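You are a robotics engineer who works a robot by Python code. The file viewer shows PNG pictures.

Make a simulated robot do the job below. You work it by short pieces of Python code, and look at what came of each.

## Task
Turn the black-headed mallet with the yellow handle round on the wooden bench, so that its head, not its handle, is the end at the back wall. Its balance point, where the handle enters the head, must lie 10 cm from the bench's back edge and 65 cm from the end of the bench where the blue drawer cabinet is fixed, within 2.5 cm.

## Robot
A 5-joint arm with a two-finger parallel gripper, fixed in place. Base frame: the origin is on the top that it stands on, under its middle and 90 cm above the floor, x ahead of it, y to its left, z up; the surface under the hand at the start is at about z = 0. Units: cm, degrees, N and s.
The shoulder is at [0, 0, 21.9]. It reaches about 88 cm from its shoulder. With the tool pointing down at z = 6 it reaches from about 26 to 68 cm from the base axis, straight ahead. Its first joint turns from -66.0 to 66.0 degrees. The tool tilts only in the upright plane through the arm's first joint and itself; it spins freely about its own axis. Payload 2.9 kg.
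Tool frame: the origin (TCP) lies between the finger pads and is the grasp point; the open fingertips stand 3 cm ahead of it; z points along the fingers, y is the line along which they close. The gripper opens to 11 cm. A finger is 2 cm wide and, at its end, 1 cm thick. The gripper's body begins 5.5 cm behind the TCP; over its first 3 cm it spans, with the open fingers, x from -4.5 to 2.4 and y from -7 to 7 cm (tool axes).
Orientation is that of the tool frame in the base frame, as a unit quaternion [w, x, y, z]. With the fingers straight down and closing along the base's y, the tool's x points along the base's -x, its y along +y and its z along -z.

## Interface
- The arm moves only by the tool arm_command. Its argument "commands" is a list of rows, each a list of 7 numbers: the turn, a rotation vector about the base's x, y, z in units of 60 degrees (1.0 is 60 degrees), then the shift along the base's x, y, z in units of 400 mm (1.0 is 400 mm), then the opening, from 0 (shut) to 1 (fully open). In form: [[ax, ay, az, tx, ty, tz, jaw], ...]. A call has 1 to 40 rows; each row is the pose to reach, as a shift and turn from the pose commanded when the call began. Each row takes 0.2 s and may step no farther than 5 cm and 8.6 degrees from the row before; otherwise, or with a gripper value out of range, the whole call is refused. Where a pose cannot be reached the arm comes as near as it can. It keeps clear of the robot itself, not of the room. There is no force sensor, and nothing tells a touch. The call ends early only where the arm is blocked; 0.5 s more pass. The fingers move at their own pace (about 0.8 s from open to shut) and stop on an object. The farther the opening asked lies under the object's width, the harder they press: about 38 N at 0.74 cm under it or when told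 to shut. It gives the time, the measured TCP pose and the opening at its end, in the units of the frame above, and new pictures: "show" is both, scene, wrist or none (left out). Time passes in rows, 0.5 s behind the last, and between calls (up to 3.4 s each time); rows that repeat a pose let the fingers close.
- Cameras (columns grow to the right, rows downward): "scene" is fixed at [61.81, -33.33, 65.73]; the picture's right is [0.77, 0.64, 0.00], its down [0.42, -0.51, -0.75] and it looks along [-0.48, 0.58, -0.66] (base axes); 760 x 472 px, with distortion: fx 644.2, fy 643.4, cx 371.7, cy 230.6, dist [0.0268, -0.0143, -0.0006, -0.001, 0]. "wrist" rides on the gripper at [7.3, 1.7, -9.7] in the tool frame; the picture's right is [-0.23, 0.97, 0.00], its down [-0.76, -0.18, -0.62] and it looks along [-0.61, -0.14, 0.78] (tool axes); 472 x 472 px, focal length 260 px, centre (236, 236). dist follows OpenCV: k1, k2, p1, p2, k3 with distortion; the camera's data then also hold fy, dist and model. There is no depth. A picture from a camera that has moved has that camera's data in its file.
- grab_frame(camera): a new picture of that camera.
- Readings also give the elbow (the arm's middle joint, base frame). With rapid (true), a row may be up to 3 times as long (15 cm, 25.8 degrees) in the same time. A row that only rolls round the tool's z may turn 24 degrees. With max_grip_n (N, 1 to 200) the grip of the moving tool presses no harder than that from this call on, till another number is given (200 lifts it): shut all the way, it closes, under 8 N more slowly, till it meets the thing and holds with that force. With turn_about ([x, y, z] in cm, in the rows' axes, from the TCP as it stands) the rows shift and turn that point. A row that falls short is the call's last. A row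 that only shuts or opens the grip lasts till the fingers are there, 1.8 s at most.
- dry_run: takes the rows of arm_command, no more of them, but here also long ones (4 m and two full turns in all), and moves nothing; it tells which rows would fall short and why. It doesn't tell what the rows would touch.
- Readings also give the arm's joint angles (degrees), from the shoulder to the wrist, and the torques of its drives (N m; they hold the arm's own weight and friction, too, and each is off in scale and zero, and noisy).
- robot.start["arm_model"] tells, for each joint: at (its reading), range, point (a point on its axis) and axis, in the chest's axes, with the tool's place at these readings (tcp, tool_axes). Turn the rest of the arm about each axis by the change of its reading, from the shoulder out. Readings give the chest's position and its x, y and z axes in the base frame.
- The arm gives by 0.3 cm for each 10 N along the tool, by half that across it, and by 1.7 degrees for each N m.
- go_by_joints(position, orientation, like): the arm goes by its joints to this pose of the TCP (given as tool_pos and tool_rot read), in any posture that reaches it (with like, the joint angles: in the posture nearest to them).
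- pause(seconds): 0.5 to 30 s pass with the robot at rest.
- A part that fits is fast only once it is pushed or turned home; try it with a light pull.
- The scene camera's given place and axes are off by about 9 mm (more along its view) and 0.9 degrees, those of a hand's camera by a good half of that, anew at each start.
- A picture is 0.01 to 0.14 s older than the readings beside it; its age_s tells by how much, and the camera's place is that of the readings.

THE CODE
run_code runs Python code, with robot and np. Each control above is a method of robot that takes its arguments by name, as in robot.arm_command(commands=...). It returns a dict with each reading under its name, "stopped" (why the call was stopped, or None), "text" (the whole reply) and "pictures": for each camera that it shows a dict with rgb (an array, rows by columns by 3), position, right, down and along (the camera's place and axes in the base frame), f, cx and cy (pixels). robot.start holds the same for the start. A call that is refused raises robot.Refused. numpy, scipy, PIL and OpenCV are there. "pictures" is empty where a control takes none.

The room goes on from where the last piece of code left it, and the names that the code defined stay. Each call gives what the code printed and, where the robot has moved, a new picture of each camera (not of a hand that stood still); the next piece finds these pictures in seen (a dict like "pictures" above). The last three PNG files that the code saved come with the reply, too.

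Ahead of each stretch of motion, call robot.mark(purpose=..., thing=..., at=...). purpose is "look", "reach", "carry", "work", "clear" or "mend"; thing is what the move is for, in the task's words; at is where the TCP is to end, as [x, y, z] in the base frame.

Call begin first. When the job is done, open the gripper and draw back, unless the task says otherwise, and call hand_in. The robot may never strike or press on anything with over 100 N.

Request:
begin()

```text
The code runs in /workdir/runs/start0.
clock: 0.0
tool_pos: [48.77, 18.29, 25.98]
tool_rot: [0.0, 0.001, 1.0, -0.001]
width: 11.0
joint angles: [-20.6, 27.4, 0.0, 75.4, 0.0, 77.2, 20.6]
joint torques: [-0.26, -12.41, 1.01, -5.0, -0.12, 0.09, -0.1]
elbow: [17.03, 6.36, 50.86]
chest position: [0.01, 0.01, 21.98]
chest axes: [[1.0, -0.0002, 0.0], [0.0002, 1.0, 0.0], [0.0, 0.0, 1.0]]
at 0 s; pictures: scene, wrist
```

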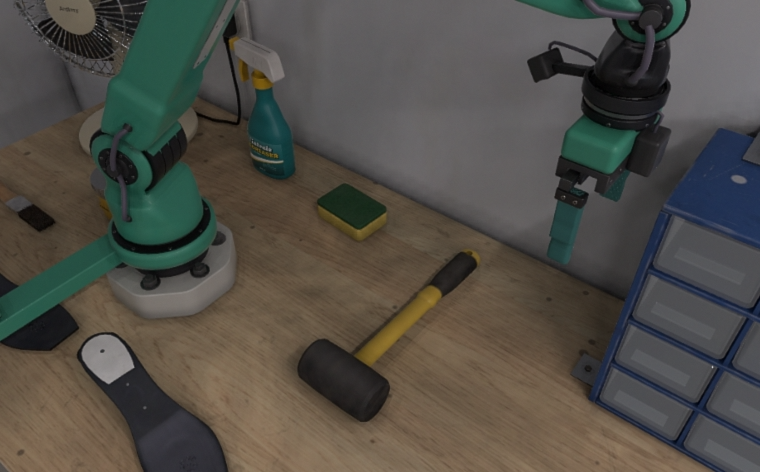

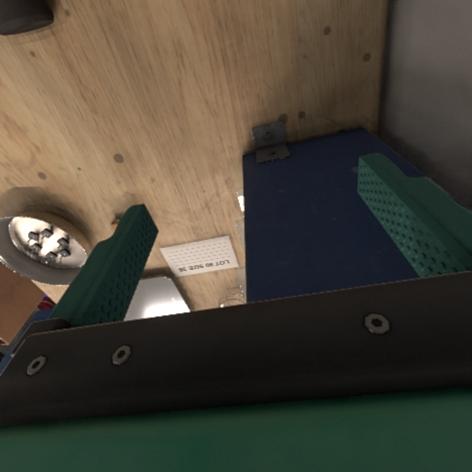

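```python
import pprint
s=robot.start
for k,v in s.items():
    if k!='pictures': print(k, v)
for c,p in s['pictures'].items():
    print(c,{k:(v if k!='rgb' else v.shape) for k,v in p.items()})
from PIL import Image
for c,p in s['pictures'].items():
    im=Image.fromarray(p['rgb']); im.resize((im.width*2,im.height*2),Image.LANCZOS).save(c+'0.png')
```

```text
stopped None
text clock: 0.0
tool_pos: [48.77, 18.29, 25.98]
tool_rot: [0.0, 0.001, 1.0, -0.001]
width: 11.0
joint angles: [-20.6, 27.4, 0.0, 75.4, 0.0, 77.2, 20.6]
joint torques: [-0.26, -12.41, 1.01, -5.0, -0.12, 0.09, -0.1]
elbow: [17.03, 6.36, 50.86]
chest position: [0.01, 0.01, 21.98]
chest axes: [[1.0, -0.0002, 0.0], [0.0002, 1.0, 0.0], [0.0, 0.0, 1.0]]
clock 0.0
tool_pos [48.77, 18.29, 25.98]
tool_rot [0.0, 0.001, 1.0, -0.001]
width 11.0
joint angles [-20.6, 27.4, 0.0, 75.4, 0.0, 77.2, 20.6]
joint torques [-0.26, -12.41, 1.01, -5.0, -0.12, 0.09, -0.1]
elbow [17.03, 6.36, 50.86]
chest position [0.01, 0.01, 21.98]
chest axes [[1.0, -0.0002, 0.0], [0.0002, 1.0, 0.0], [0.0, 0.0, 1.0]]
arm_model {'at': [-20.57, 27.43, 0.0, 75.35, 0.0, 77.22, 20.58], 'range': [[-64.0, 64.0], [-84.0, 118.0], [0.0, 0.0], [2.0, 147.0], [0.0, 0.0], [-107.0, 124.0], [-172.0, 172.0]], 'point': [[0.0, 0.0, -11.9], [0.0, 0.0, 0.0], [4.4, 1.65, 9.05], [17.08, 6.41, 28.84], [27.62, 10.36, 29.27], [48.73, 18.28, 24.15], [48.73, 18.28, 17.55]], 'axis': [[0.0, 0.0, -1.0], [-0.3513, 0.9363, 0.0], [0.0, 0.0, 0.0], [-0.3513, 0.9363, 0.0], [0.0, 0.0, 0.0], [-0.3513, 0.9363, 0.0], [0.0001, 0.0, -1.0]], 'slides': [False, False, False, False, False, False, False], 'tcp': [48.73, 18.29, 4.05], 'tool_axes': [[-1.0, 0.0002, -0.0001], [0.0002, 1.0, 0.0], [0.0001, 0.0, -1.0]]}
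scene {'position': array([ 61.81, -33.33,  65.73]), 'right': array([0.7703, 0.6377, 0.    ]), 'down': array([ 0.4228, -0.5107, -0.7487]), 'along': array([-0.4774,  0.5767, -0.6629]), 'f': 644.2, 'cx': 371.7, 'cy': 230.6, 'fy': 643.4, 'dist': array([ 0.0268, -0.0143, -0.0006, -0.001 ,  0.    ]), 'model': 'radial', 'age_s': 0.045, 'rgb': (472, 760, 3)}
wrist {'position': array([41.4 , 19.92, 35.81]), 'right': array([ 0.2267,  0.974 , -0.0017]), 'down': array([ 0.7612, -0.176 ,  0.6243]), 'along': array([ 0.6077, -0.1428, -0.7812]), 'f': 259.9, 'cx': 236.0, 'cy': 236.0, 'age_s': 0.04, 'rgb': (472, 472, 3)}
at 0 s; pictures: scene0.png, wrist0.png
```

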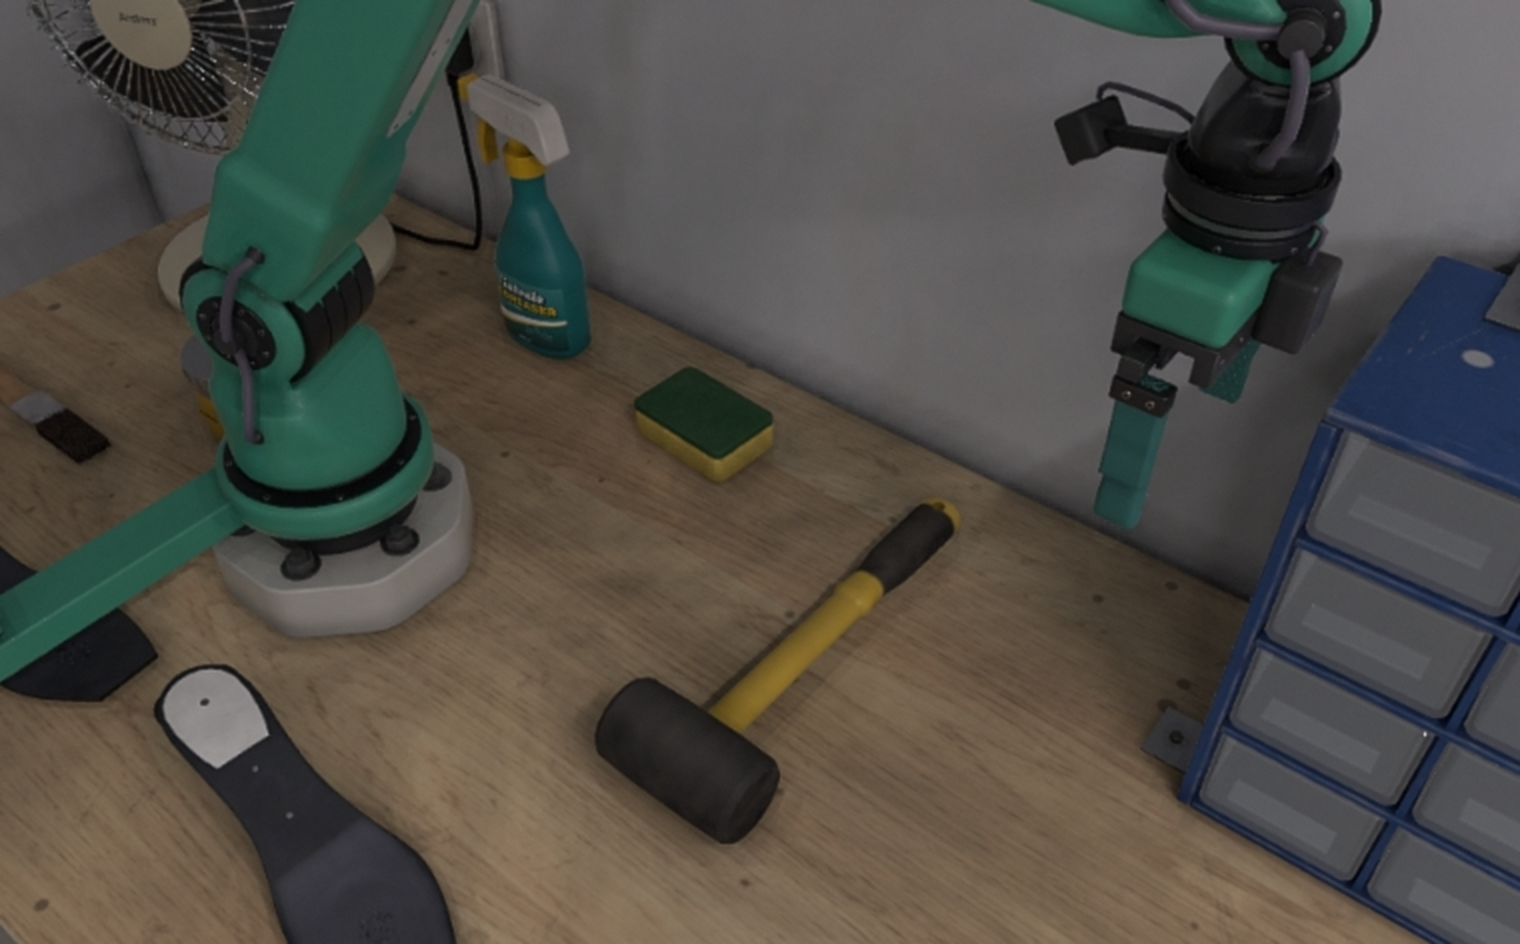

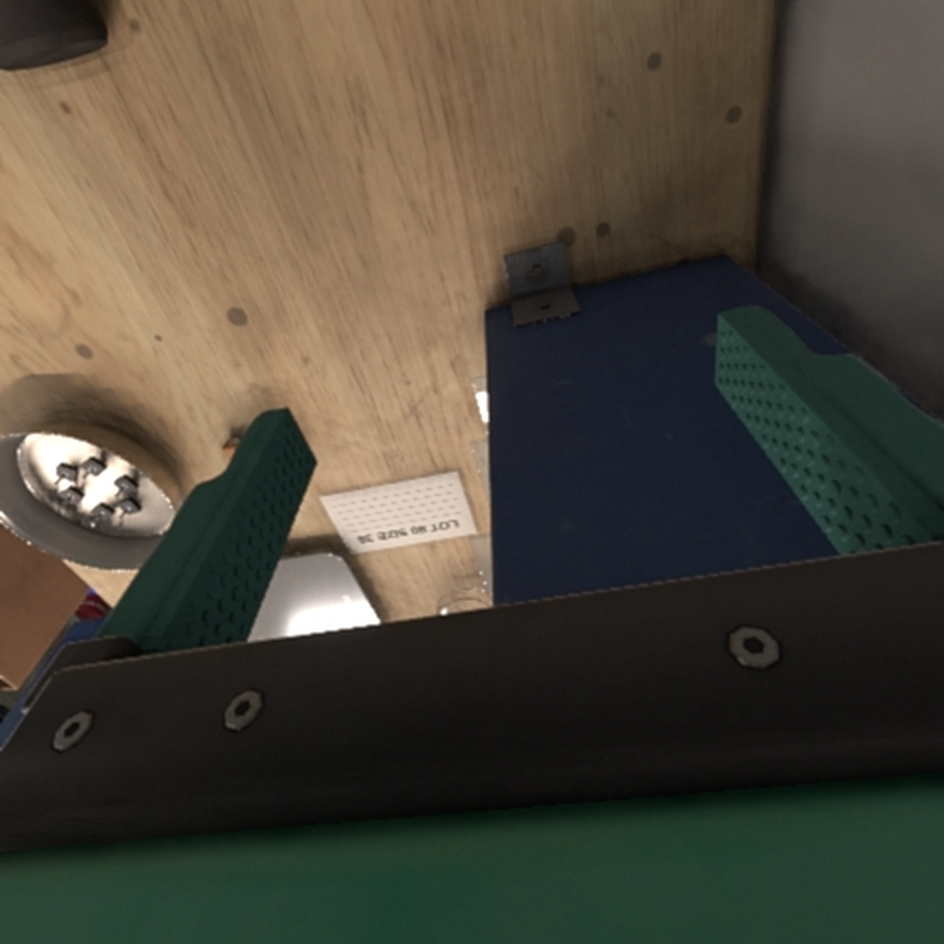

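```python
import cv2
from scipy.spatial.transform import Rotation as R
np.set_printoptions(precision=2,suppress=True)
def ray(p,u,v):
    if 'dist' in p and p.get('dist') is not None:
        K=np.array([[p['f'],0,p['cx']],[0,p.get('fy',p['f']),p['cy']],[0,0,1]])
        x,y=cv2.undistortPoints(np.array([[[u,v]]],float),K,np.array(p['dist']))[0,0]
    else:
        x=(u-p['cx'])/p['f'];y=(v-p['cy'])/p['f']
    d=x*np.array(p['right'])+y*np.array(p['down'])+np.array(p['along'])
    return d/np.linalg.norm(d)
def bp(p,u,v,z=0):
    d=ray(p,u,v);o=np.array(p['position']);return o+d*(z-o[2])/d[2]
def proj(p,X):
    X=np.atleast_2d(X)-np.array(p['position'])
    c=np.stack([X@p['right'],X@p['down'],X@p['along']],1)
    K=np.array([[p['f'],0,p['cx']],[0,p.get('fy',p['f']),p['cy']],[0,0,1]])
    d=np.array(p['dist']) if p.get('dist') is not None else np.zeros(5)
    return cv2.projectPoints(c,np.zeros(3),np.zeros(3),K,d)[0][:,0]
S0=s['pictures']['scene'];W0=s['pictures']['wrist']
for n,(u,v,z) in dict(edge1=(400,197,0),edge2=(600,290,0),edge3=(800,388,0),edge4=(1000,485,0),edge5=(1245,603,0),leftend1=(0,298,0),leftend2=(200,208,0),
  cabcorner=(1182,800,0),cabfront=(1460,944,0),screw=(1176,737,0.3),spot1=(1098,598,0),spot2=(1171,586,0),spot3=(1184,684,0),spot4=(745,882,0),
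  head=(686,757,3),neck=(728,715,3),hend=(945,510,1.5),sponge=(705,412,3),frontedge=(10,935,0),bottle=(545,335,0),sole=(205,702,1)).items():
    print(n,bp(S0,u/2,v/2,z))
print()
for n,(u,v,z) in dict(edge1=(778,0,0),edge2=(758,250,0),cabcorner=(486,312,0),cabback=(725,256,0),screw=(536,271,0.3),spot1=(654,61,0),spot2=(734,114,0),spot3=(603,229,0),spot3b=(567,236,0),spot5=(237,317,0),label=(400,510,0),jar=(465,600,0),far=(420,618,0),dish=(90,480,2),tray=(310,560,2)).items():
    print(n,bp(W0,u/2,v/2,z))
```

```text
edge1 [-37.26  32.67   0.  ]
edge2 [-10.43  33.6    0.  ]
edge3 [12.26 33.82  0.  ]
edge4 [31.1  34.09  0.  ]
edge5 [50.18 34.42  0.  ]
leftend1 [-50.35  -1.41   0.  ]
leftend2 [-50.51  18.75   0.  ]
cabcorner [53.78 17.08  0.  ]
cabfront [69.19 18.22  0.  ]
screw [51.55 20.82  0.3 ]
spot1 [42.27 28.45  0.  ]
spot2 [45.61 32.68  0.  ]
spot3 [50.07 25.25  0.  ]
spot4 [37.29 -3.56  0.  ]
head [30.66 -0.94  3.  ]
neck [30.6   2.93  3.  ]
hend [30.14 27.72  1.5 ]
sponge [10.73 23.76  3.  ]
frontedge [  8.66 -31.14   0.  ]
bottle [-9.23 25.61  0.  ]
sole [  3.83 -15.85   1.  ]

edge1 [42.73 35.59  0.  ]
edge2 [55.31 35.91  0.  ]
cabcorner [55.36 17.62  0.  ]
cabback [55.21 33.83  0.  ]
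screw [53.25 21.49  0.3 ]
spot1 [43.79 29.39  0.  ]
spot2 [47.24 33.79  0.  ]
spot3 [51.71 26.09  0.  ]
spot3b [51.61 23.79  0.  ]
spot5 [51.71  0.26  0.  ]
label [72.18  5.77  0.  ]
jar [86.61  8.55  0.  ]
far [88.63  2.79  0.  ]
dish [ 61.27 -17.88   2.  ]
tray [74.76 -3.93  2.  ]
at 0 s; pictures: none, as the robot has not moved
```

```python
R0=R.from_matrix(np.diag([-1.,1,-1]))
def rot(q):
    x,y,z,tilt,yaw=q[:5]; az=np.degrees(np.arctan2(y,x))
    return R.from_euler('z',az,degrees=True)*R.from_euler('y',-tilt,degrees=True)*R.from_euler('z',yaw-az,degrees=True)*R0
cur=np.array([48.77,18.29,25.98,0,0,1.0])
from scipy.interpolate import PchipInterpolator
def path(wps,vmax=3.5,amax=7.0,ease=True):
    P=np.array([cur]+[np.array(w,float) for w in wps])
    d=[max(np.linalg.norm(b[:3]-a[:3])/vmax,np.linalg.norm(b[3:5]-a[3:5])/amax,0.3) for a,b in zip(P[:-1],P[1:])]
    t=np.r_[0,np.cumsum(d)]
    f=PchipInterpolator(t,P) if len(P)>2 else (lambda tt: P[0]+np.outer(tt/t[-1],P[1]-P[0]))
    for n in range(max(2,int(t[-1])),80):
        u=np.arange(n+1)/n
        if ease:
            a=min(0.5,2.5/n); uu=np.linspace(0,1,1001); v=np.clip(np.minimum(uu,1-uu)/a,0,1); c=np.r_[0,np.cumsum((v[1:]+v[:-1])/2)]; u=np.interp(u,uu,c/c[-1])
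        Q=f(u*t[-1])
        dp=np.linalg.norm(np.diff(Q[:,:3],axis=0),axis=1).max()
        da=max(np.degrees((rot(b)*rot(a).inv()).magnitude()) for a,b in zip(Q[:-1],Q[1:]))
        if dp<=min(4.9,vmax*1.1) and da<=min(8.4,amax*1.1): return Q[1:]
def rows(Q):
    return [list(map(float,np.r_[(rot(q)*rot(cur).inv()).as_rotvec(degrees=True)/60,(q[:3]-cur[:3])/40,np.clip(q[5],0,1)])) for q in Q]
log=[]
def go(Q,**kw):
    global cur
    r=robot.arm_command(commands=rows(Q),show='both',**kw)
    cur=np.array(Q[-1]); log.append(r); print(r['text'],'\nstopped',r['stopped']); return r
def wcam(q):
    M=rot(q).as_matrix()
    M0=R.from_quat([0.001,1,-0.001,0]).as_matrix()
    return dict(position=np.array(q[:3])+M@M0.T@(W0['position']-np.array(s['tool_pos'])),right=M@M0.T@W0['right'],down=M@M0.T@W0['down'],along=M@M0.T@W0['along'],f=W0['f'],cx=236,cy=236)
for z in (20,24,26,28,30): print(z,bp(S0,1328/2,415/2,z),bp(S0,1440/2,258/2,z))
look=[52,2,36,18,0,1]
c=wcam(look);print(c['position'])
for x in (55,70,90,100,110,120): print(x,proj(c,[[x,-15,0],[x,0,0],[x,15,0]]).round(0).tolist())
Q=path([look]);print(Q)
print(robot.dry_run(commands=rows(Q))['text'])
```

```text
20 [51.45 30.15 20.  ] [50.96 50.47 20.  ]
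24 [52.35 24.6  24.  ] [51.9  43.14 24.  ]
26 [52.81 21.82 26.  ] [52.38 39.47 26.  ]
28 [53.26 19.05 28.  ] [52.85 35.81 28.  ]
30 [53.71 16.27 30.  ] [53.33 32.14 30.  ]
[41.95  3.49 43.09]
55 [[105.0, 59.0], [205.0, 29.0], [318.0, -5.0]]
70 [[154.0, 145.0], [231.0, 126.0], [314.0, 106.0]]
90 [[191.0, 210.0], [249.0, 198.0], [311.0, 185.0]]
100 [[204.0, 231.0], [255.0, 221.0], [310.0, 211.0]]
110 [[214.0, 249.0], [260.0, 240.0], [309.0, 231.0]]
120 [[222.0, 263.0], [264.0, 255.0], [309.0, 247.0]]
[[48.89 17.7  26.34  0.65  0.    1.  ]
 [49.24 15.92 27.44  2.62  0.    1.  ]
 [49.8  13.11 29.17  5.73  0.    1.  ]
 [50.38 10.15 30.99  9.    0.    1.  ]
 [50.97  7.18 32.81 12.27  0.    1.  ]
 [51.53  4.37 34.54 15.38  0.    1.  ]
 [51.88  2.59 35.64 17.35  0.    1.  ]
 [52.    2.   36.   18.    0.    1.  ]]
every row is in reach
at 0 s; pictures: scene, wrist
```

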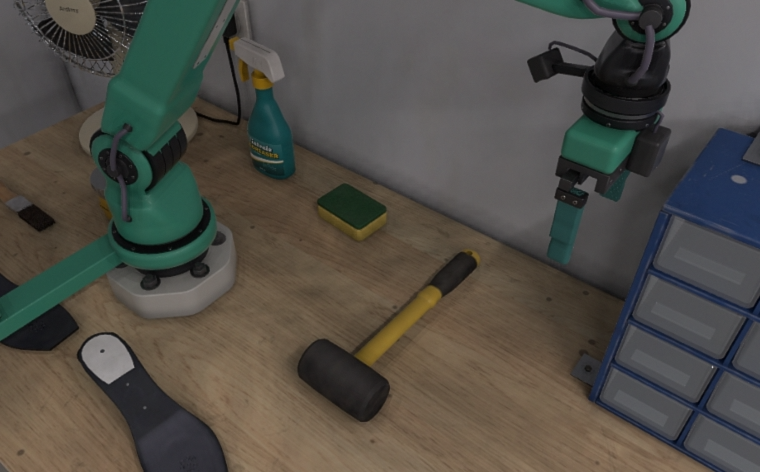

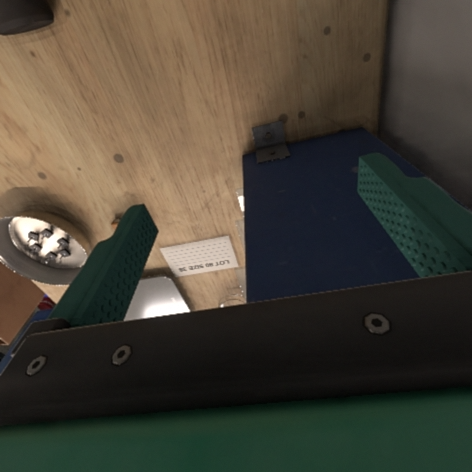

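```python
look=[50,3,35,14,0,1]
robot.mark(purpose='look',thing='end of the bench where the blue drawer cabinet is fixed',at=look[:3])
r1=go(path([look]))
W1=r1['pictures']['wrist'];S1=r1['pictures']['scene']
Image.fromarray(W1['rgb']).resize((1416,1416),Image.LANCZOS).save('w1.png')
print({k:v for k,v in W1.items() if k!='rgb'})
```

```text
clock: 2.1
tool_pos: [49.93, 2.95, 34.91]
tool_rot: [0.122, -0.002, 0.993, 0.007]
width: 11.0
joint angles: [-3.4, 13.9, 0.0, 80.6, 0.0, 71.5, 3.3]
joint torques: [-0.18, -9.87, 1.02, -5.9, -0.1, -0.14, -0.16]
elbow: [11.12, 1.0, 53.83]
joints allow a turn about the tool's z of: [160.0, -170.0]
chest position: [0.01, 0.01, 21.98]
chest axes: [[1.0, 0.0, 0.0], [0.0, 1.0, 0.0], [0.0, 0.0, 1.0]] 
stopped None
{'position': array([40.34,  4.55, 42.85]), 'right': array([0.22, 0.97, 0.07]), 'down': array([ 0.59, -0.18,  0.79]), 'along': array([ 0.78, -0.13, -0.61]), 'f': 259.9, 'cx': 236.0, 'cy': 236.0, 'age_s': 0.031}
at 2 s; pictures: scene, wrist, w1.png
```

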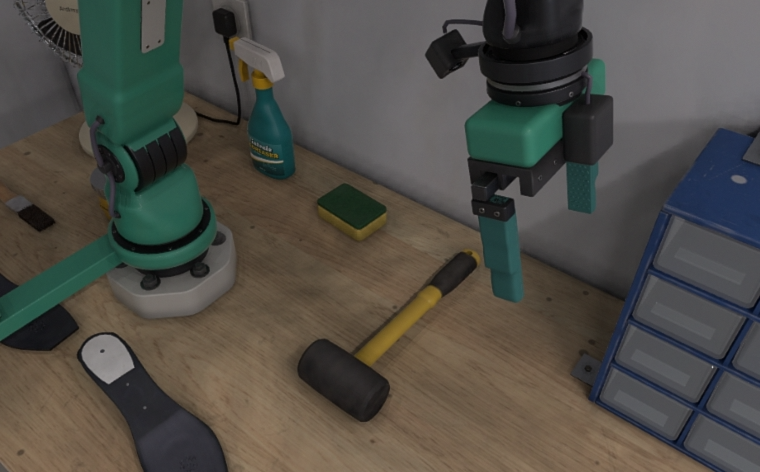

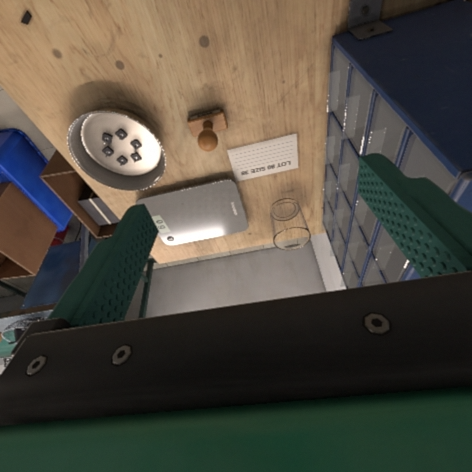

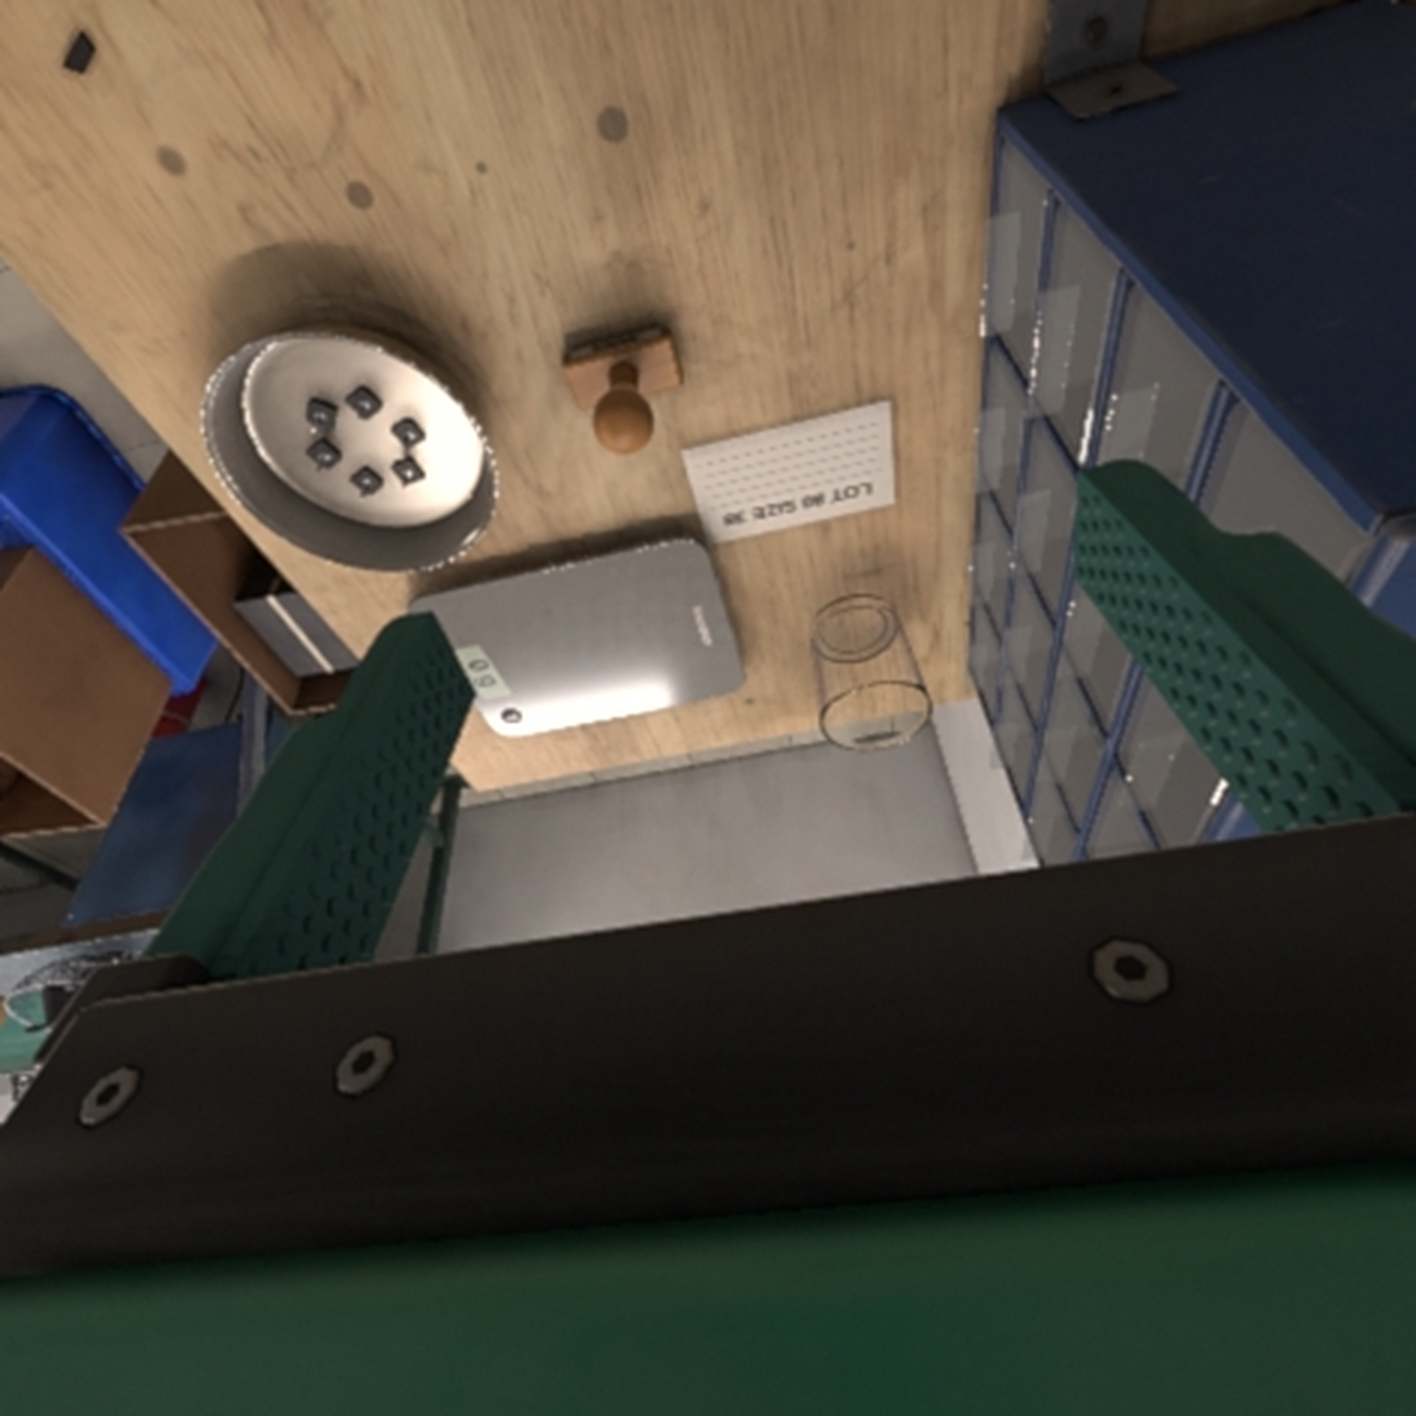

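```python
def crop(p,u0,v0,u1,v1,k,name,gain=1):
    a=np.clip(p['rgb'][v0:v1,u0:u1].astype(float)*gain,0,255).astype(np.uint8)
    Image.fromarray(a).resize(((u1-u0)*k,(v1-v0)*k),Image.BICUBIC).save(name)
crop(W1,140,200,340,290,7,'c1.png')
for n,(u,v) in dict(e1=(478,792),e2=(600,769),e3=(700,751),e4=(800,732),e5=(970,699),cab=(1000,110),cabfar=(970,675),screw=(1096,30),spot5=(613,124),sp6=(481,167),sp7=(359,195),sp8=(172,161),l1=(683,451),l2=(890,401),l3=(895,503),fr1=(0,255),fr2=(160,445),fr3=(350,650)).items():
    print(n,bp(W1,u/3,v/3))
for n,(u,v) in dict(sp6=(158,338),sp7=(84,351),l1=(320,496),l2=(457,472),l3=(477,533)).items():
    print(n,bp(W0,u/2,v/2))
```

```text
e1 [101.   -29.48   0.  ]
e2 [100.88 -16.69   0.  ]
e3 [100.93  -6.65   0.  ]
e4 [100.81   3.08   0.  ]
e5 [100.51  18.83   0.  ]
cab [54.95 18.12  0.  ]
cabfar [96.94 18.67  0.  ]
screw [52.96 22.05  0.  ]
spot5 [51.31  0.68  0.  ]
sp6 [51.46 -5.79  0.  ]
sp7 [ 51.17 -11.81   0.  ]
sp8 [ 47.99 -19.11   0.  ]
l1 [68.56 -0.32  0.  ]
l2 [68.47 12.61  0.  ]
l3 [76.26 12.69 -0.  ]
fr1 [ 49.42 -29.75   0.  ]
fr2 [ 60.12 -30.19   0.  ]
fr3 [ 79.02 -29.71   0.  ]
sp6 [51.85 -6.18  0.  ]
sp7 [ 51.51 -12.16   0.  ]
l1 [68.86 -0.83  0.  ]
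l2 [68.96 12.09  0.  ]
l3 [76.77 12.13  0.  ]
at 2 s; pictures: c1.png
```

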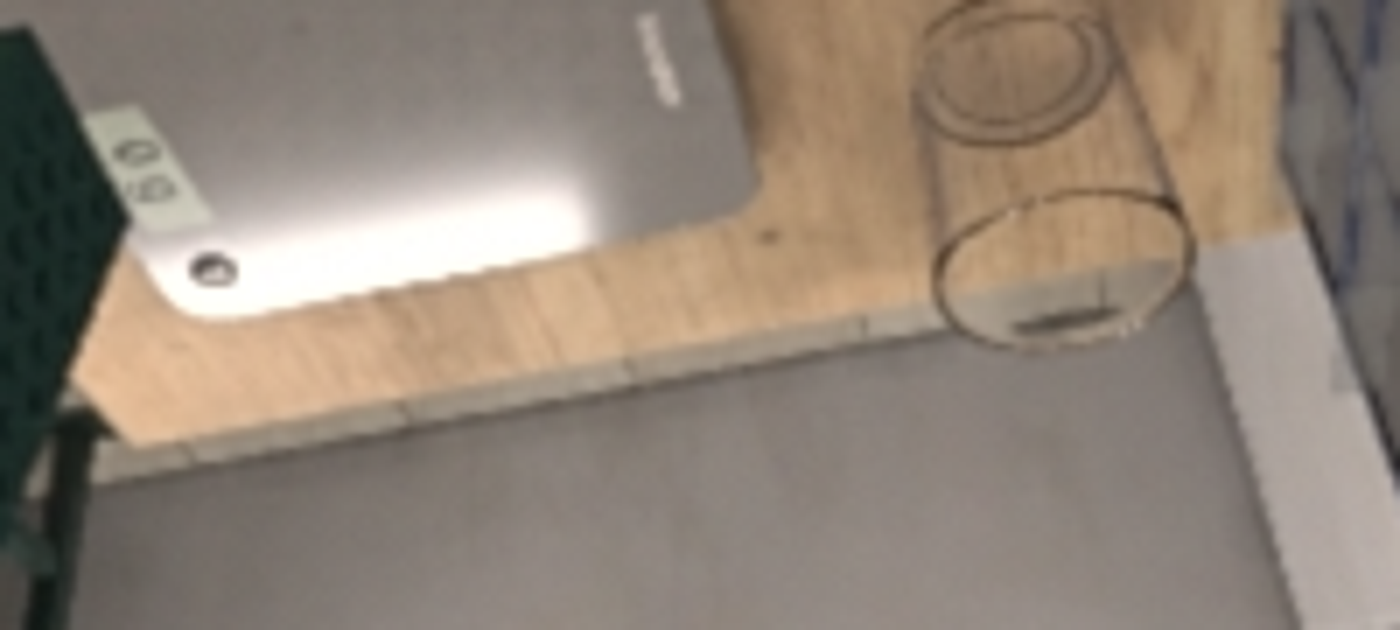

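```python
pre=[31.5,5,15,0,-90,0.6]
Q=path([pre]);print(len(Q),robot.dry_run(commands=rows(Q))['text'])
robot.mark(purpose='reach',thing='black-headed mallet with the yellow handle',at=pre[:3])
r2=go(Q)
W2=r2['pictures']['wrist'];S2=r2['pictures']['scene']
Image.fromarray(W2['rgb']).resize((1416,1416),Image.LANCZOS).save('w2.png')
Image.fromarray(S2['rgb']).resize((1520,944),Image.LANCZOS).save('s2.png')
print({k:v for k,v in W2.items() if k!='rgb'})
```

```text
15 every row is in reach
clock: 5.5
tool_pos: [31.43, 4.92, 14.88]
tool_rot: [0.0, 0.707, 0.707, 0.0]
width: 6.6
joint angles: [-9.0, 2.9, 0.0, 129.2, 0.0, 47.9, 99.0]
joint torques: [-0.4, -7.31, 0.85, -3.57, -0.11, -0.02, -0.09]
elbow: [4.33, 0.94, 55.69]
joints allow a turn about the tool's z of: [70.0, -270.0]
chest position: [0.01, 0.01, 21.98]
chest axes: [[1.0, 0.0, 0.0], [0.0, 1.0, 0.0], [0.0, 0.0, 1.0]] 
stopped None
{'position': array([33.08, 12.25, 24.81]), 'right': array([ 0.97, -0.23, -0.  ]), 'down': array([-0.18, -0.76,  0.62]), 'along': array([-0.14, -0.61, -0.78]), 'f': 259.9, 'cx': 236.0, 'cy': 236.0, 'age_s': 0.028}
at 6 s; pictures: scene, wrist, w2.png, s2.png
```

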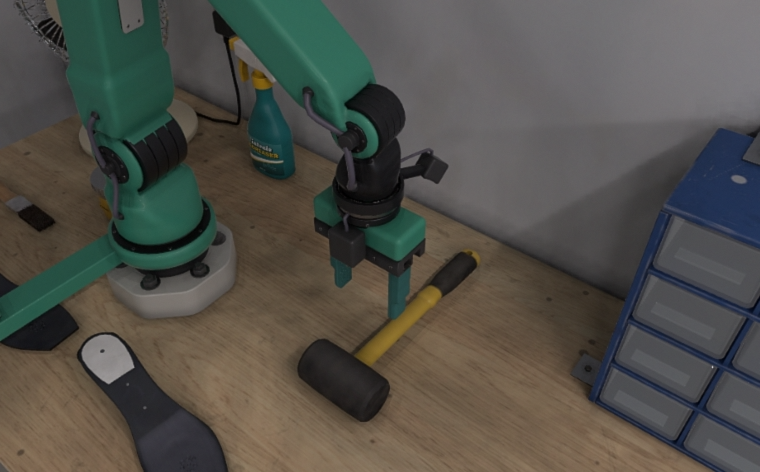

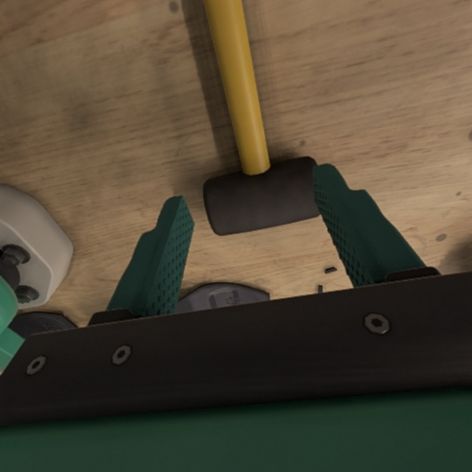

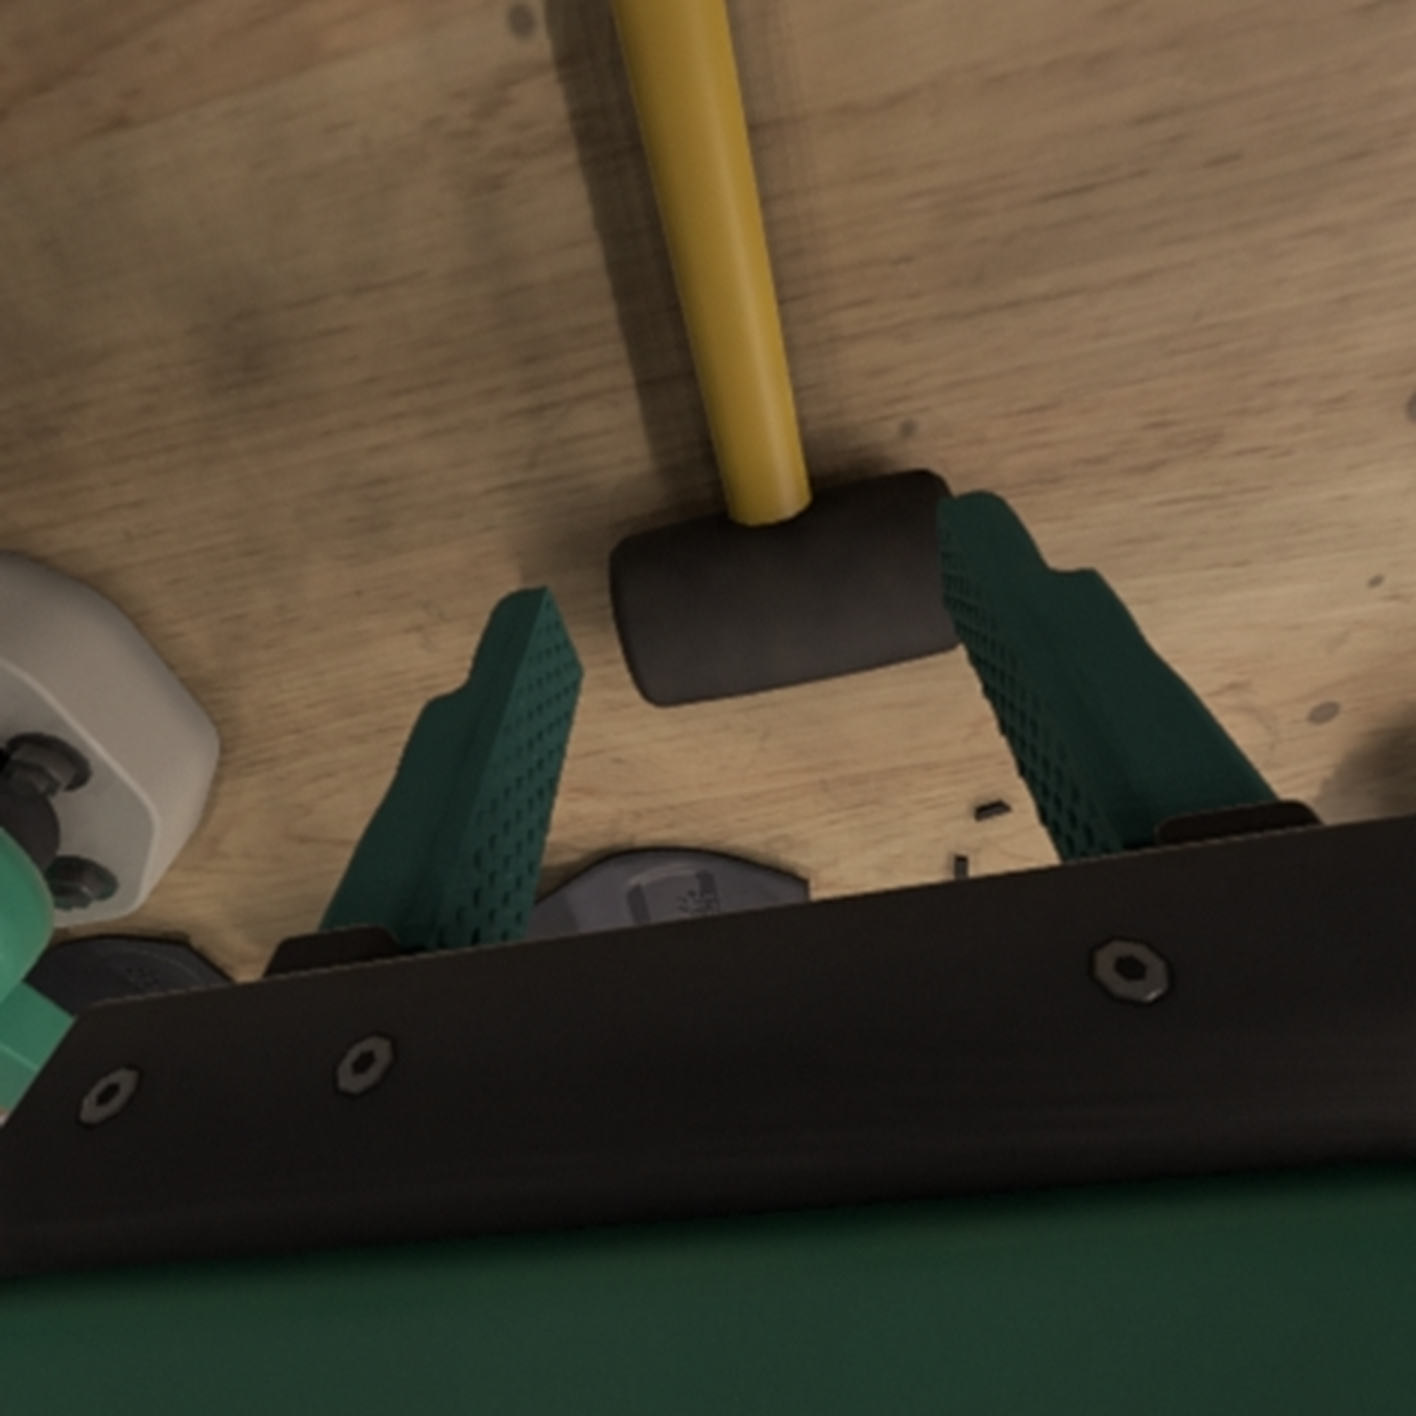

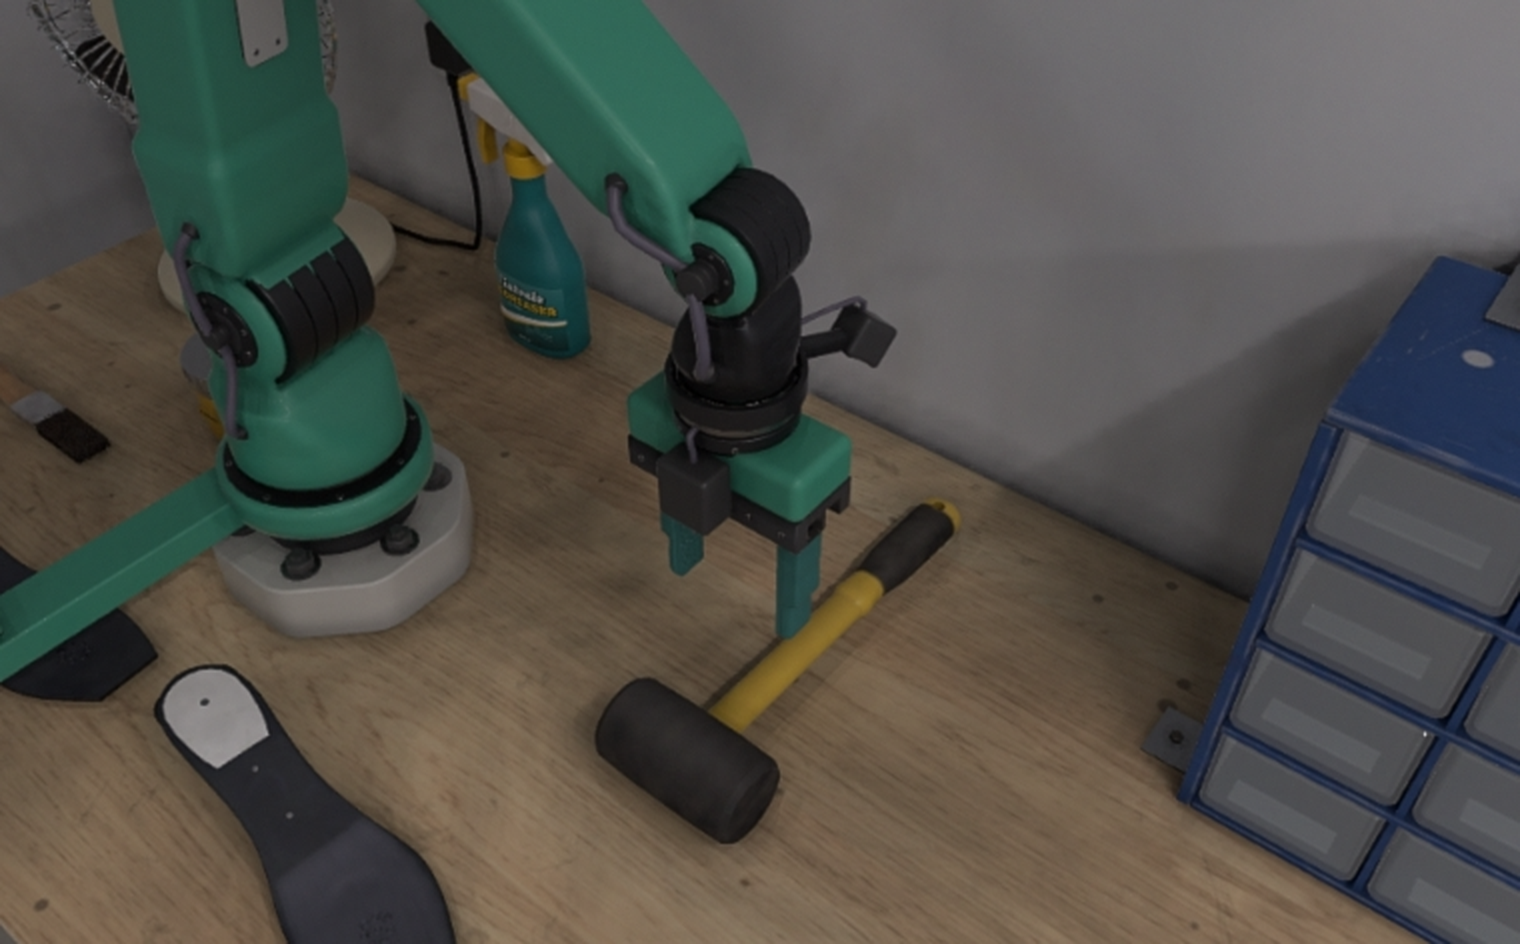

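```python
def ortho(p,x0=10,x1=105,y0=-35,y1=40,k=10,z=0,gain=1):
    xs=np.arange(x0,x1,1/k);ys=np.arange(y1,y0,-1/k)
    X,Y=np.meshgrid(xs,ys);P=np.stack([X.ravel(),Y.ravel(),np.full(X.size,z)],1)
    D=P-np.array(p['position']);zc=D@p['along'];x=D@p['right']/zc;y=D@p['down']/zc
    if p.get('dist') is not None:
        k1,k2,p1,p2,k3=p['dist'];r2=np.minimum(x*x+y*y,1);f=1+k1*r2+k2*r2*r2
        x,y=x*f+2*p1*x*y+p2*(r2+2*x*x),y*f+p1*(r2+2*y*y)+2*p2*x*y
    u=x*p['f']+p['cx'];v=y*p.get('fy',p['f'])+p['cy'];u[zc<=0]=-10
    im=cv2.remap(p['rgb'],u.reshape(X.shape).astype(np.float32),v.reshape(X.shape).astype(np.float32),cv2.INTER_CUBIC)
    return np.clip(im*float(gain),0,255).astype(np.uint8)
a=[ortho(p,15,75,-30,40,10,gain=g) for p,g in ((S2,1.5),(W0,1.1),(W1,1.1),(W2,1.4))]
Image.fromarray(np.vstack([np.hstack(a[:2]),np.hstack(a[2:])])).save('o.png')
```

```text
at 6 s; pictures: o.png
```

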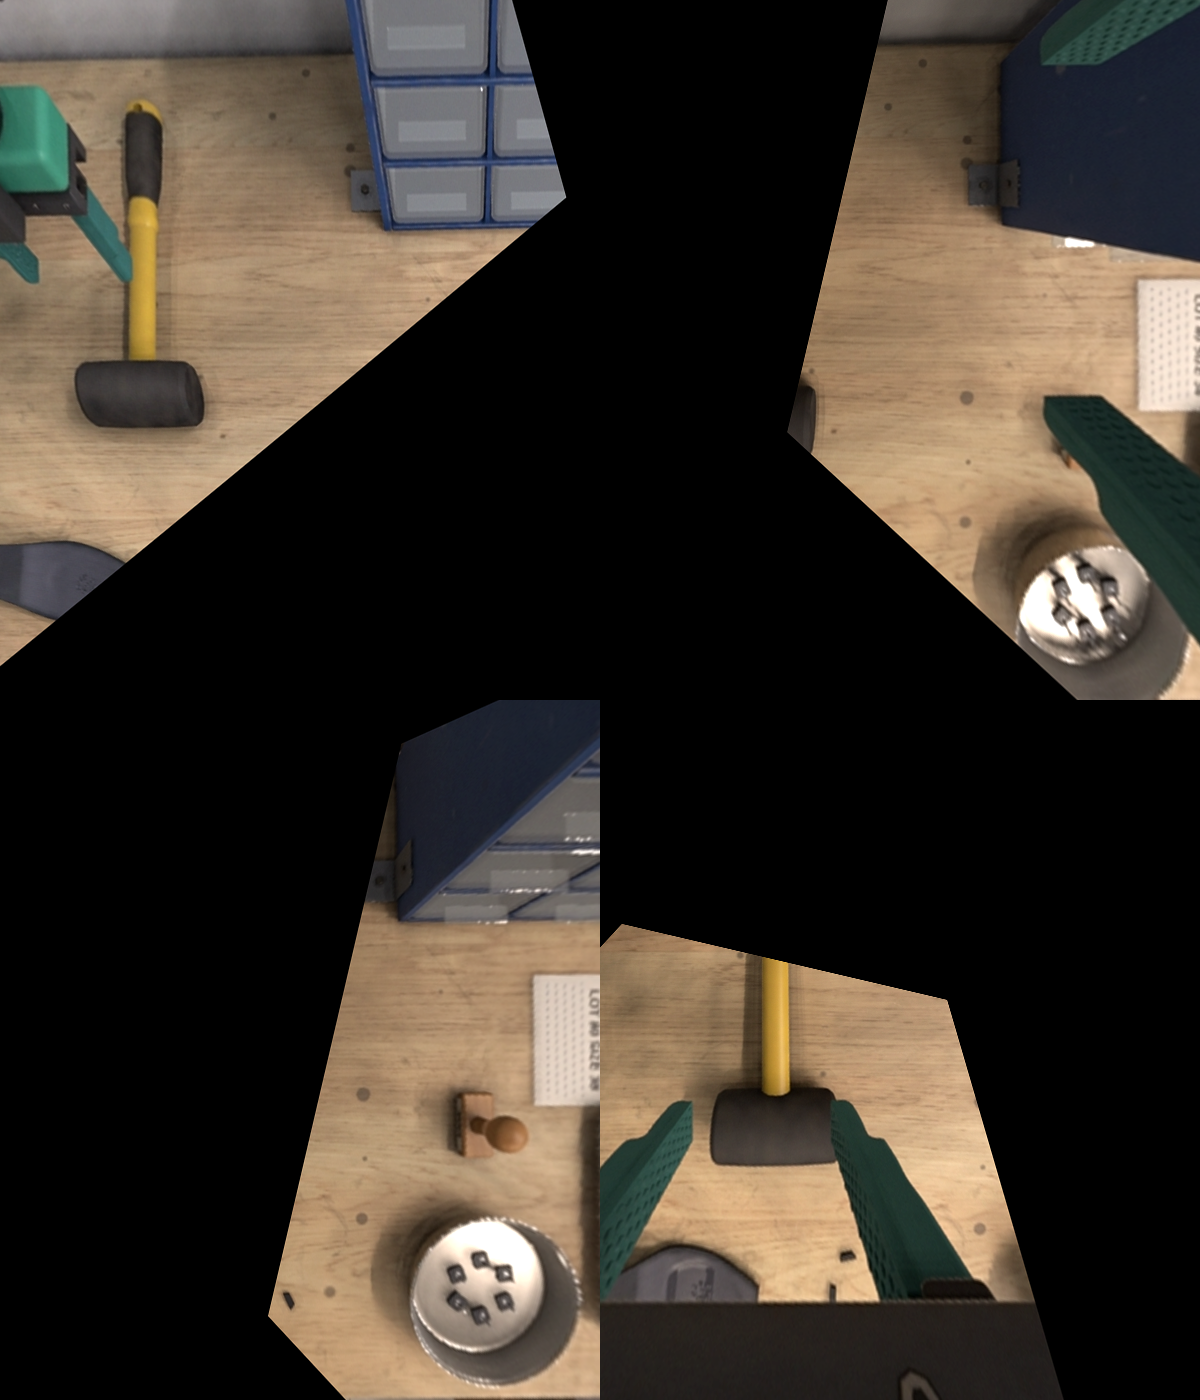

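```python
from scipy.optimize import least_squares
from scipy.ndimage import gaussian_filter
def cen(p,u,v,r=4):
    g=p['rgb'].astype(float).mean(2)
    for _ in range(3):
        i,j=int(v),int(u);i0,j0=max(i-r-2,0),max(j-r-2,0)
        a=g[i0:i+r+3,j0:j+r+3];yy,xx=np.mgrid[i0:i0+a.shape[0],j0:j0+a.shape[1]]+0.5
        rr=np.hypot(xx-u,yy-v);bg=np.median(a[rr>r]);w=np.clip(bg-a,0,None);w=np.clip(w-0.3*w[rr<=r].max(),0,None)*(rr<=r)
        u,v=(w*xx).sum()/w.sum(),(w*yy).sum()/w.sum()
    return u,v
V={'S':S2,'W0':W0,'W1':W1,'W2':W2}
TP={'W0':s,'W1':r1,'W2':r2}
raw={'spot1':{'S':(549,299,4),'W0':(327,30.5,6)},'spot2':{'S':(585.5,293,4),'W0':(367,57,6)},'spot3':{'S':(592,342,4),'W0':(301.5,114.5,5)},
'spot4':{'S':(372.5,441,4),'W0':(32.5,53.5,4)},'spot5':{'W0':(118.5,158.5,7),'W1':(204.3,41.3,7)},
'sp6':{'W0':(79,169,3),'W1':(160.3,55.7,3),'W2':(458.7,193.7,4)},'sp7':{'W0':(42,175.5,6),'W1':(119.7,65,6),'W2':(441,237.3,7)},
'sp9':{'S':(395,307,4),'W2':(174,7,6)},'sp10':{'W0':(67,12.5,4),'W2':(302.3,143,4)},
'l1':{'W0':(160,248,0),'W1':(227.7,150.3,0)},'l2':{'W0':(228.5,236,0),'W1':(296.7,133.7,0)},'l3':{'W0':(238.5,266.5,0),'W1':(298.3,167.7,0)}}
obs={n:{c:(cen(V[c],u,v,r) if r else (u,v)) for c,(u,v,r) in d.items()} for n,d in raw.items()}
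def adj(p,x,scene):
    B=np.stack([p['right'],p['down'],p['along']],1)
    B2=B@R.from_rotvec(x[3:6],degrees=True).as_matrix()
    q=dict(p);q.update(position=np.array(p['position'])+B@x[:3],right=B2[:,0],down=B2[:,1],along=B2[:,2]);return q
def cams(x): return {c:adj(p,x[6:12] if c=='S' else x[:6],c=='S') for c,p in V.items()}
def solve(extra=None,zs=0.15):
    names=list(obs)
    def res(x):
        C=cams(x);z=x[12];o=[x[:3]/0.35,x[3:6]/0.35,x[6:9]/np.array([.6,.6,.9]),x[9:12]/0.6,[z/zs]]
        for i,n in enumerate(names):
            X=np.r_[x[13+2*i:15+2*i],z]
            for c,uv in obs[n].items(): o.append((proj(C[c],X)[0]-uv)/0.6)
        if extra: o+=extra(C,x)
        return np.concatenate(o)
    x0=np.r_[np.zeros(13),np.concatenate([bp(V[list(obs[n])[0]],*list(obs[n].values())[0])[:2] for n in names])]
    f=least_squares(res,x0,loss='soft_l1',f_scale=2);cov=np.linalg.inv(f.jac.T@f.jac)
    print('wrist',f.x[:6],'scene',f.x[6:12],'z',f.x[12],'rms',np.sqrt((f.fun[13:]**2).mean()));print('sd',np.sqrt(np.diag(cov))[:13])
    return f.x,cov,f
x,cov,f=solve();C=cams(x)
print(f.fun[13:].reshape(-1,2).T)
def report(C,z):
    print('end',[bp(C['W1'],u/3,v/3,z)[:2].round(2).tolist() for u,v in ((478,792),(600,769),(700,751),(800,732),(970,699))])
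    print('backS',[bp(C['S'],u/2,v/2,z)[:2].round(2).tolist() for u,v in ((400,197),(600,290),(800,388),(1000,485),(1245,603))])
    print('backW',[bp(C['W0'],u/2,v/2,z)[:2].round(2).tolist() for u,v in ((778,0),(758,250))])
    print('other end',bp(C['S'],0,149,z),bp(C['S'],100,104,z),'front',bp(C['W1'],0,85,z),bp(C['W1'],350/3,650/3,z))
report(C,x[12])
print('sd end',np.std([bp(cams(y)['W1'],700/3,751/3,y[12])[0] for y in np.random.multivariate_normal(x,cov,200)]))
```

```text
wrist [-0.49 -0.29  0.95 -0.11 -0.3  -0.02] scene [-0.26  0.17  0.98 -0.53  1.29 -0.08] z 0.008437537358172332 rms 0.6730207603829825
sd [0.13 0.17 0.13 0.27 0.17 0.16 0.5  0.48 0.48 0.34 0.34 0.27 0.14]
[[-0.26 -0.15 -0.11 -0.08  0.17  0.01 -1.3   0.63 -0.27  0.26 -0.45  0.31
   0.26 -0.49  0.55 -0.15  2.08 -1.08 -0.4   1.21  0.6  -0.63  0.68 -0.7
   0.7  -0.74]
 [-0.88  0.4  -0.39  0.19  0.25 -0.28 -0.49  0.63 -0.51  0.43 -0.53  0.18
   0.06 -0.45  0.56 -0.01  2.35  0.27 -0.82 -0.19  0.06 -0.16 -0.63  0.38
  -0.49  0.27]]
end [[100.39, -29.9], [100.26, -17.28], [100.29, -7.41], [100.16, 2.15], [99.85, 17.59]]
backS [[-32.19, 32.38], [-6.79, 33.35], [14.98, 33.63], [33.25, 33.95], [51.97, 34.33]]
backW [[43.01, 34.42], [55.24, 34.69]]
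other end [-44.79  -0.47   0.01] [-44.74  18.94   0.01] front [ 49.62 -29.92   0.01] [ 78.74 -30.02   0.01]
sd end 0.4302052721690923
at 6 s; pictures: none, as the robot has not moved
```

```python
from PIL import ImageDraw
def toolM(r):
    w,a,b,c=r['tool_rot'];return R.from_quat([a,b,c,w]).as_matrix(),np.array(r['tool_pos'])
def tips(r,hw=1,z=3,out=0):
    M,t=toolM(r);w=r['width']/2+out
    return np.array([t+M@np.array([sx*hw,sy*w,z]) for sy in (-1,1) for sx in (1,-1)])
def tile(p,pts,c,h=40,k=6,gain=1.6):
    u0,v0=int(c[0]-h),int(c[1]-h)
    im=Image.fromarray(np.clip(p['rgb']*float(gain),0,255).astype(np.uint8)).crop((u0,v0,u0+2*h,v0+2*h)).resize((2*h*k,2*h*k),Image.BICUBIC);d=ImageDraw.Draw(im)
    for (u,v) in pts: d.ellipse([(u-u0)*k-2,(v-v0)*k-2,(u-u0)*k+2,(v-v0)*k+2],fill='red')
    d.text((4,4),f'{u0},{v0} k{k}',fill='yellow');return np.array(im)
T=[]
for r,im in ((s,S0),(r1,S1),(r2,S2)):
    pts=np.vstack([proj(C['S'],tips(r)),proj(C['S'],tips(r,out=1))])
    T.append(np.vstack([tile(im,pts,pts[0],25,8),tile(im,pts,pts[2],25,8)]))
Image.fromarray(np.hstack(T)).save('t.png')
T=[]
for r,c in ((r1,'W1'),(r2,'W2')):
    pts=proj(C[c],tips(r));print(pts,proj(V[c],tips(r)))
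    T.append(np.vstack([tile(V[c],pts,pts[:2].mean(0),30,8),tile(V[c],pts,pts[2:].mean(0),30,8)]))
Image.fromarray(np.hstack(T)).save('t2.png')
print(obs)
```

```text
[[143.34 205.23]
 [158.45 233.42]
 [353.52 160.8 ]
 [351.87 196.25]] [[139.21 202.53]
 [153.67 229.35]
 [334.1  161.06]
 [334.06 194.14]]
[[182.86 196.59]
 [195.2  226.29]
 [309.78 169.74]
 [311.96 203.84]] [[176.19 194.37]
 [188.22 222.51]
 [293.85 169.31]
 [297.07 201.25]]
{'spot1': {'S': (np.float64(549.1535527900442), np.float64(299.3727418707346)), 'W0': (np.float64(327.2010833630029), np.float64(30.843878744723053))}, 'spot2': {'S': (np.float64(585.7966804979253), np.float64(293.0248962655602)), 'W0': (np.float64(366.7849469004692), np.float64(57.509076315139545))}, 'spot3': {'S': (np.float64(592.292992261393), np.float64(342.38865004299237)), 'W0': (np.float64(301.63204083973847), np.float64(115.18974417804291))}, 'spot4': {'S': (np.float64(372.5406633710732), np.float64(441.4384468186893)), 'W0': (np.float64(32.78170377541142), np.float64(54.09922555663116))}, 'spot5': {'W0': (np.float64(118.84132913881243), np.float64(158.3948092803775)), 'W1': (np.float64(204.44084832817444), np.float64(41.52415048130888))}, 'sp6': {'W0': (np.float64(79.2587373167982), np.float64(169.02236001503195)), 'W1': (np.float64(160.53330161750714), np.float64(55.95876942594354)), 'W2': (np.float64(458.5782122905028), np.float64(193.86158326399615))}, 'sp7': {'W0': (np.float64(42.20039327851269), np.float64(175.8460850911691)), 'W1': (np.float64(119.81113671274962), np.float64(65.18561187916028)), 'W2': (np.float64(441.5755028025058), np.float64(237.65727002967358))}, 'sp9': {'S': (np.float64(392.07156894857513), np.float64(303.2009498853586)), 'W2': (np.float64(173.89859718340733), np.float64(6.877664529563265))}, 'sp10':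 {'W0': (np.float64(67.08128415300546), np.float64(12.924521857923498)), 'W2': (np.float64(302.2130434782609), np.float64(143.69864287509427))}, 'l1': {'W0': (160, 248), 'W1': (227.7, 150.3)}, 'l2': {'W0': (228.5, 236), 'W1': (296.7, 133.7)}, 'l3': {'W0': (238.5, 266.5), 'W1': (298.3, 167.7)}}
at 6 s; pictures: t.png, t2.png
```

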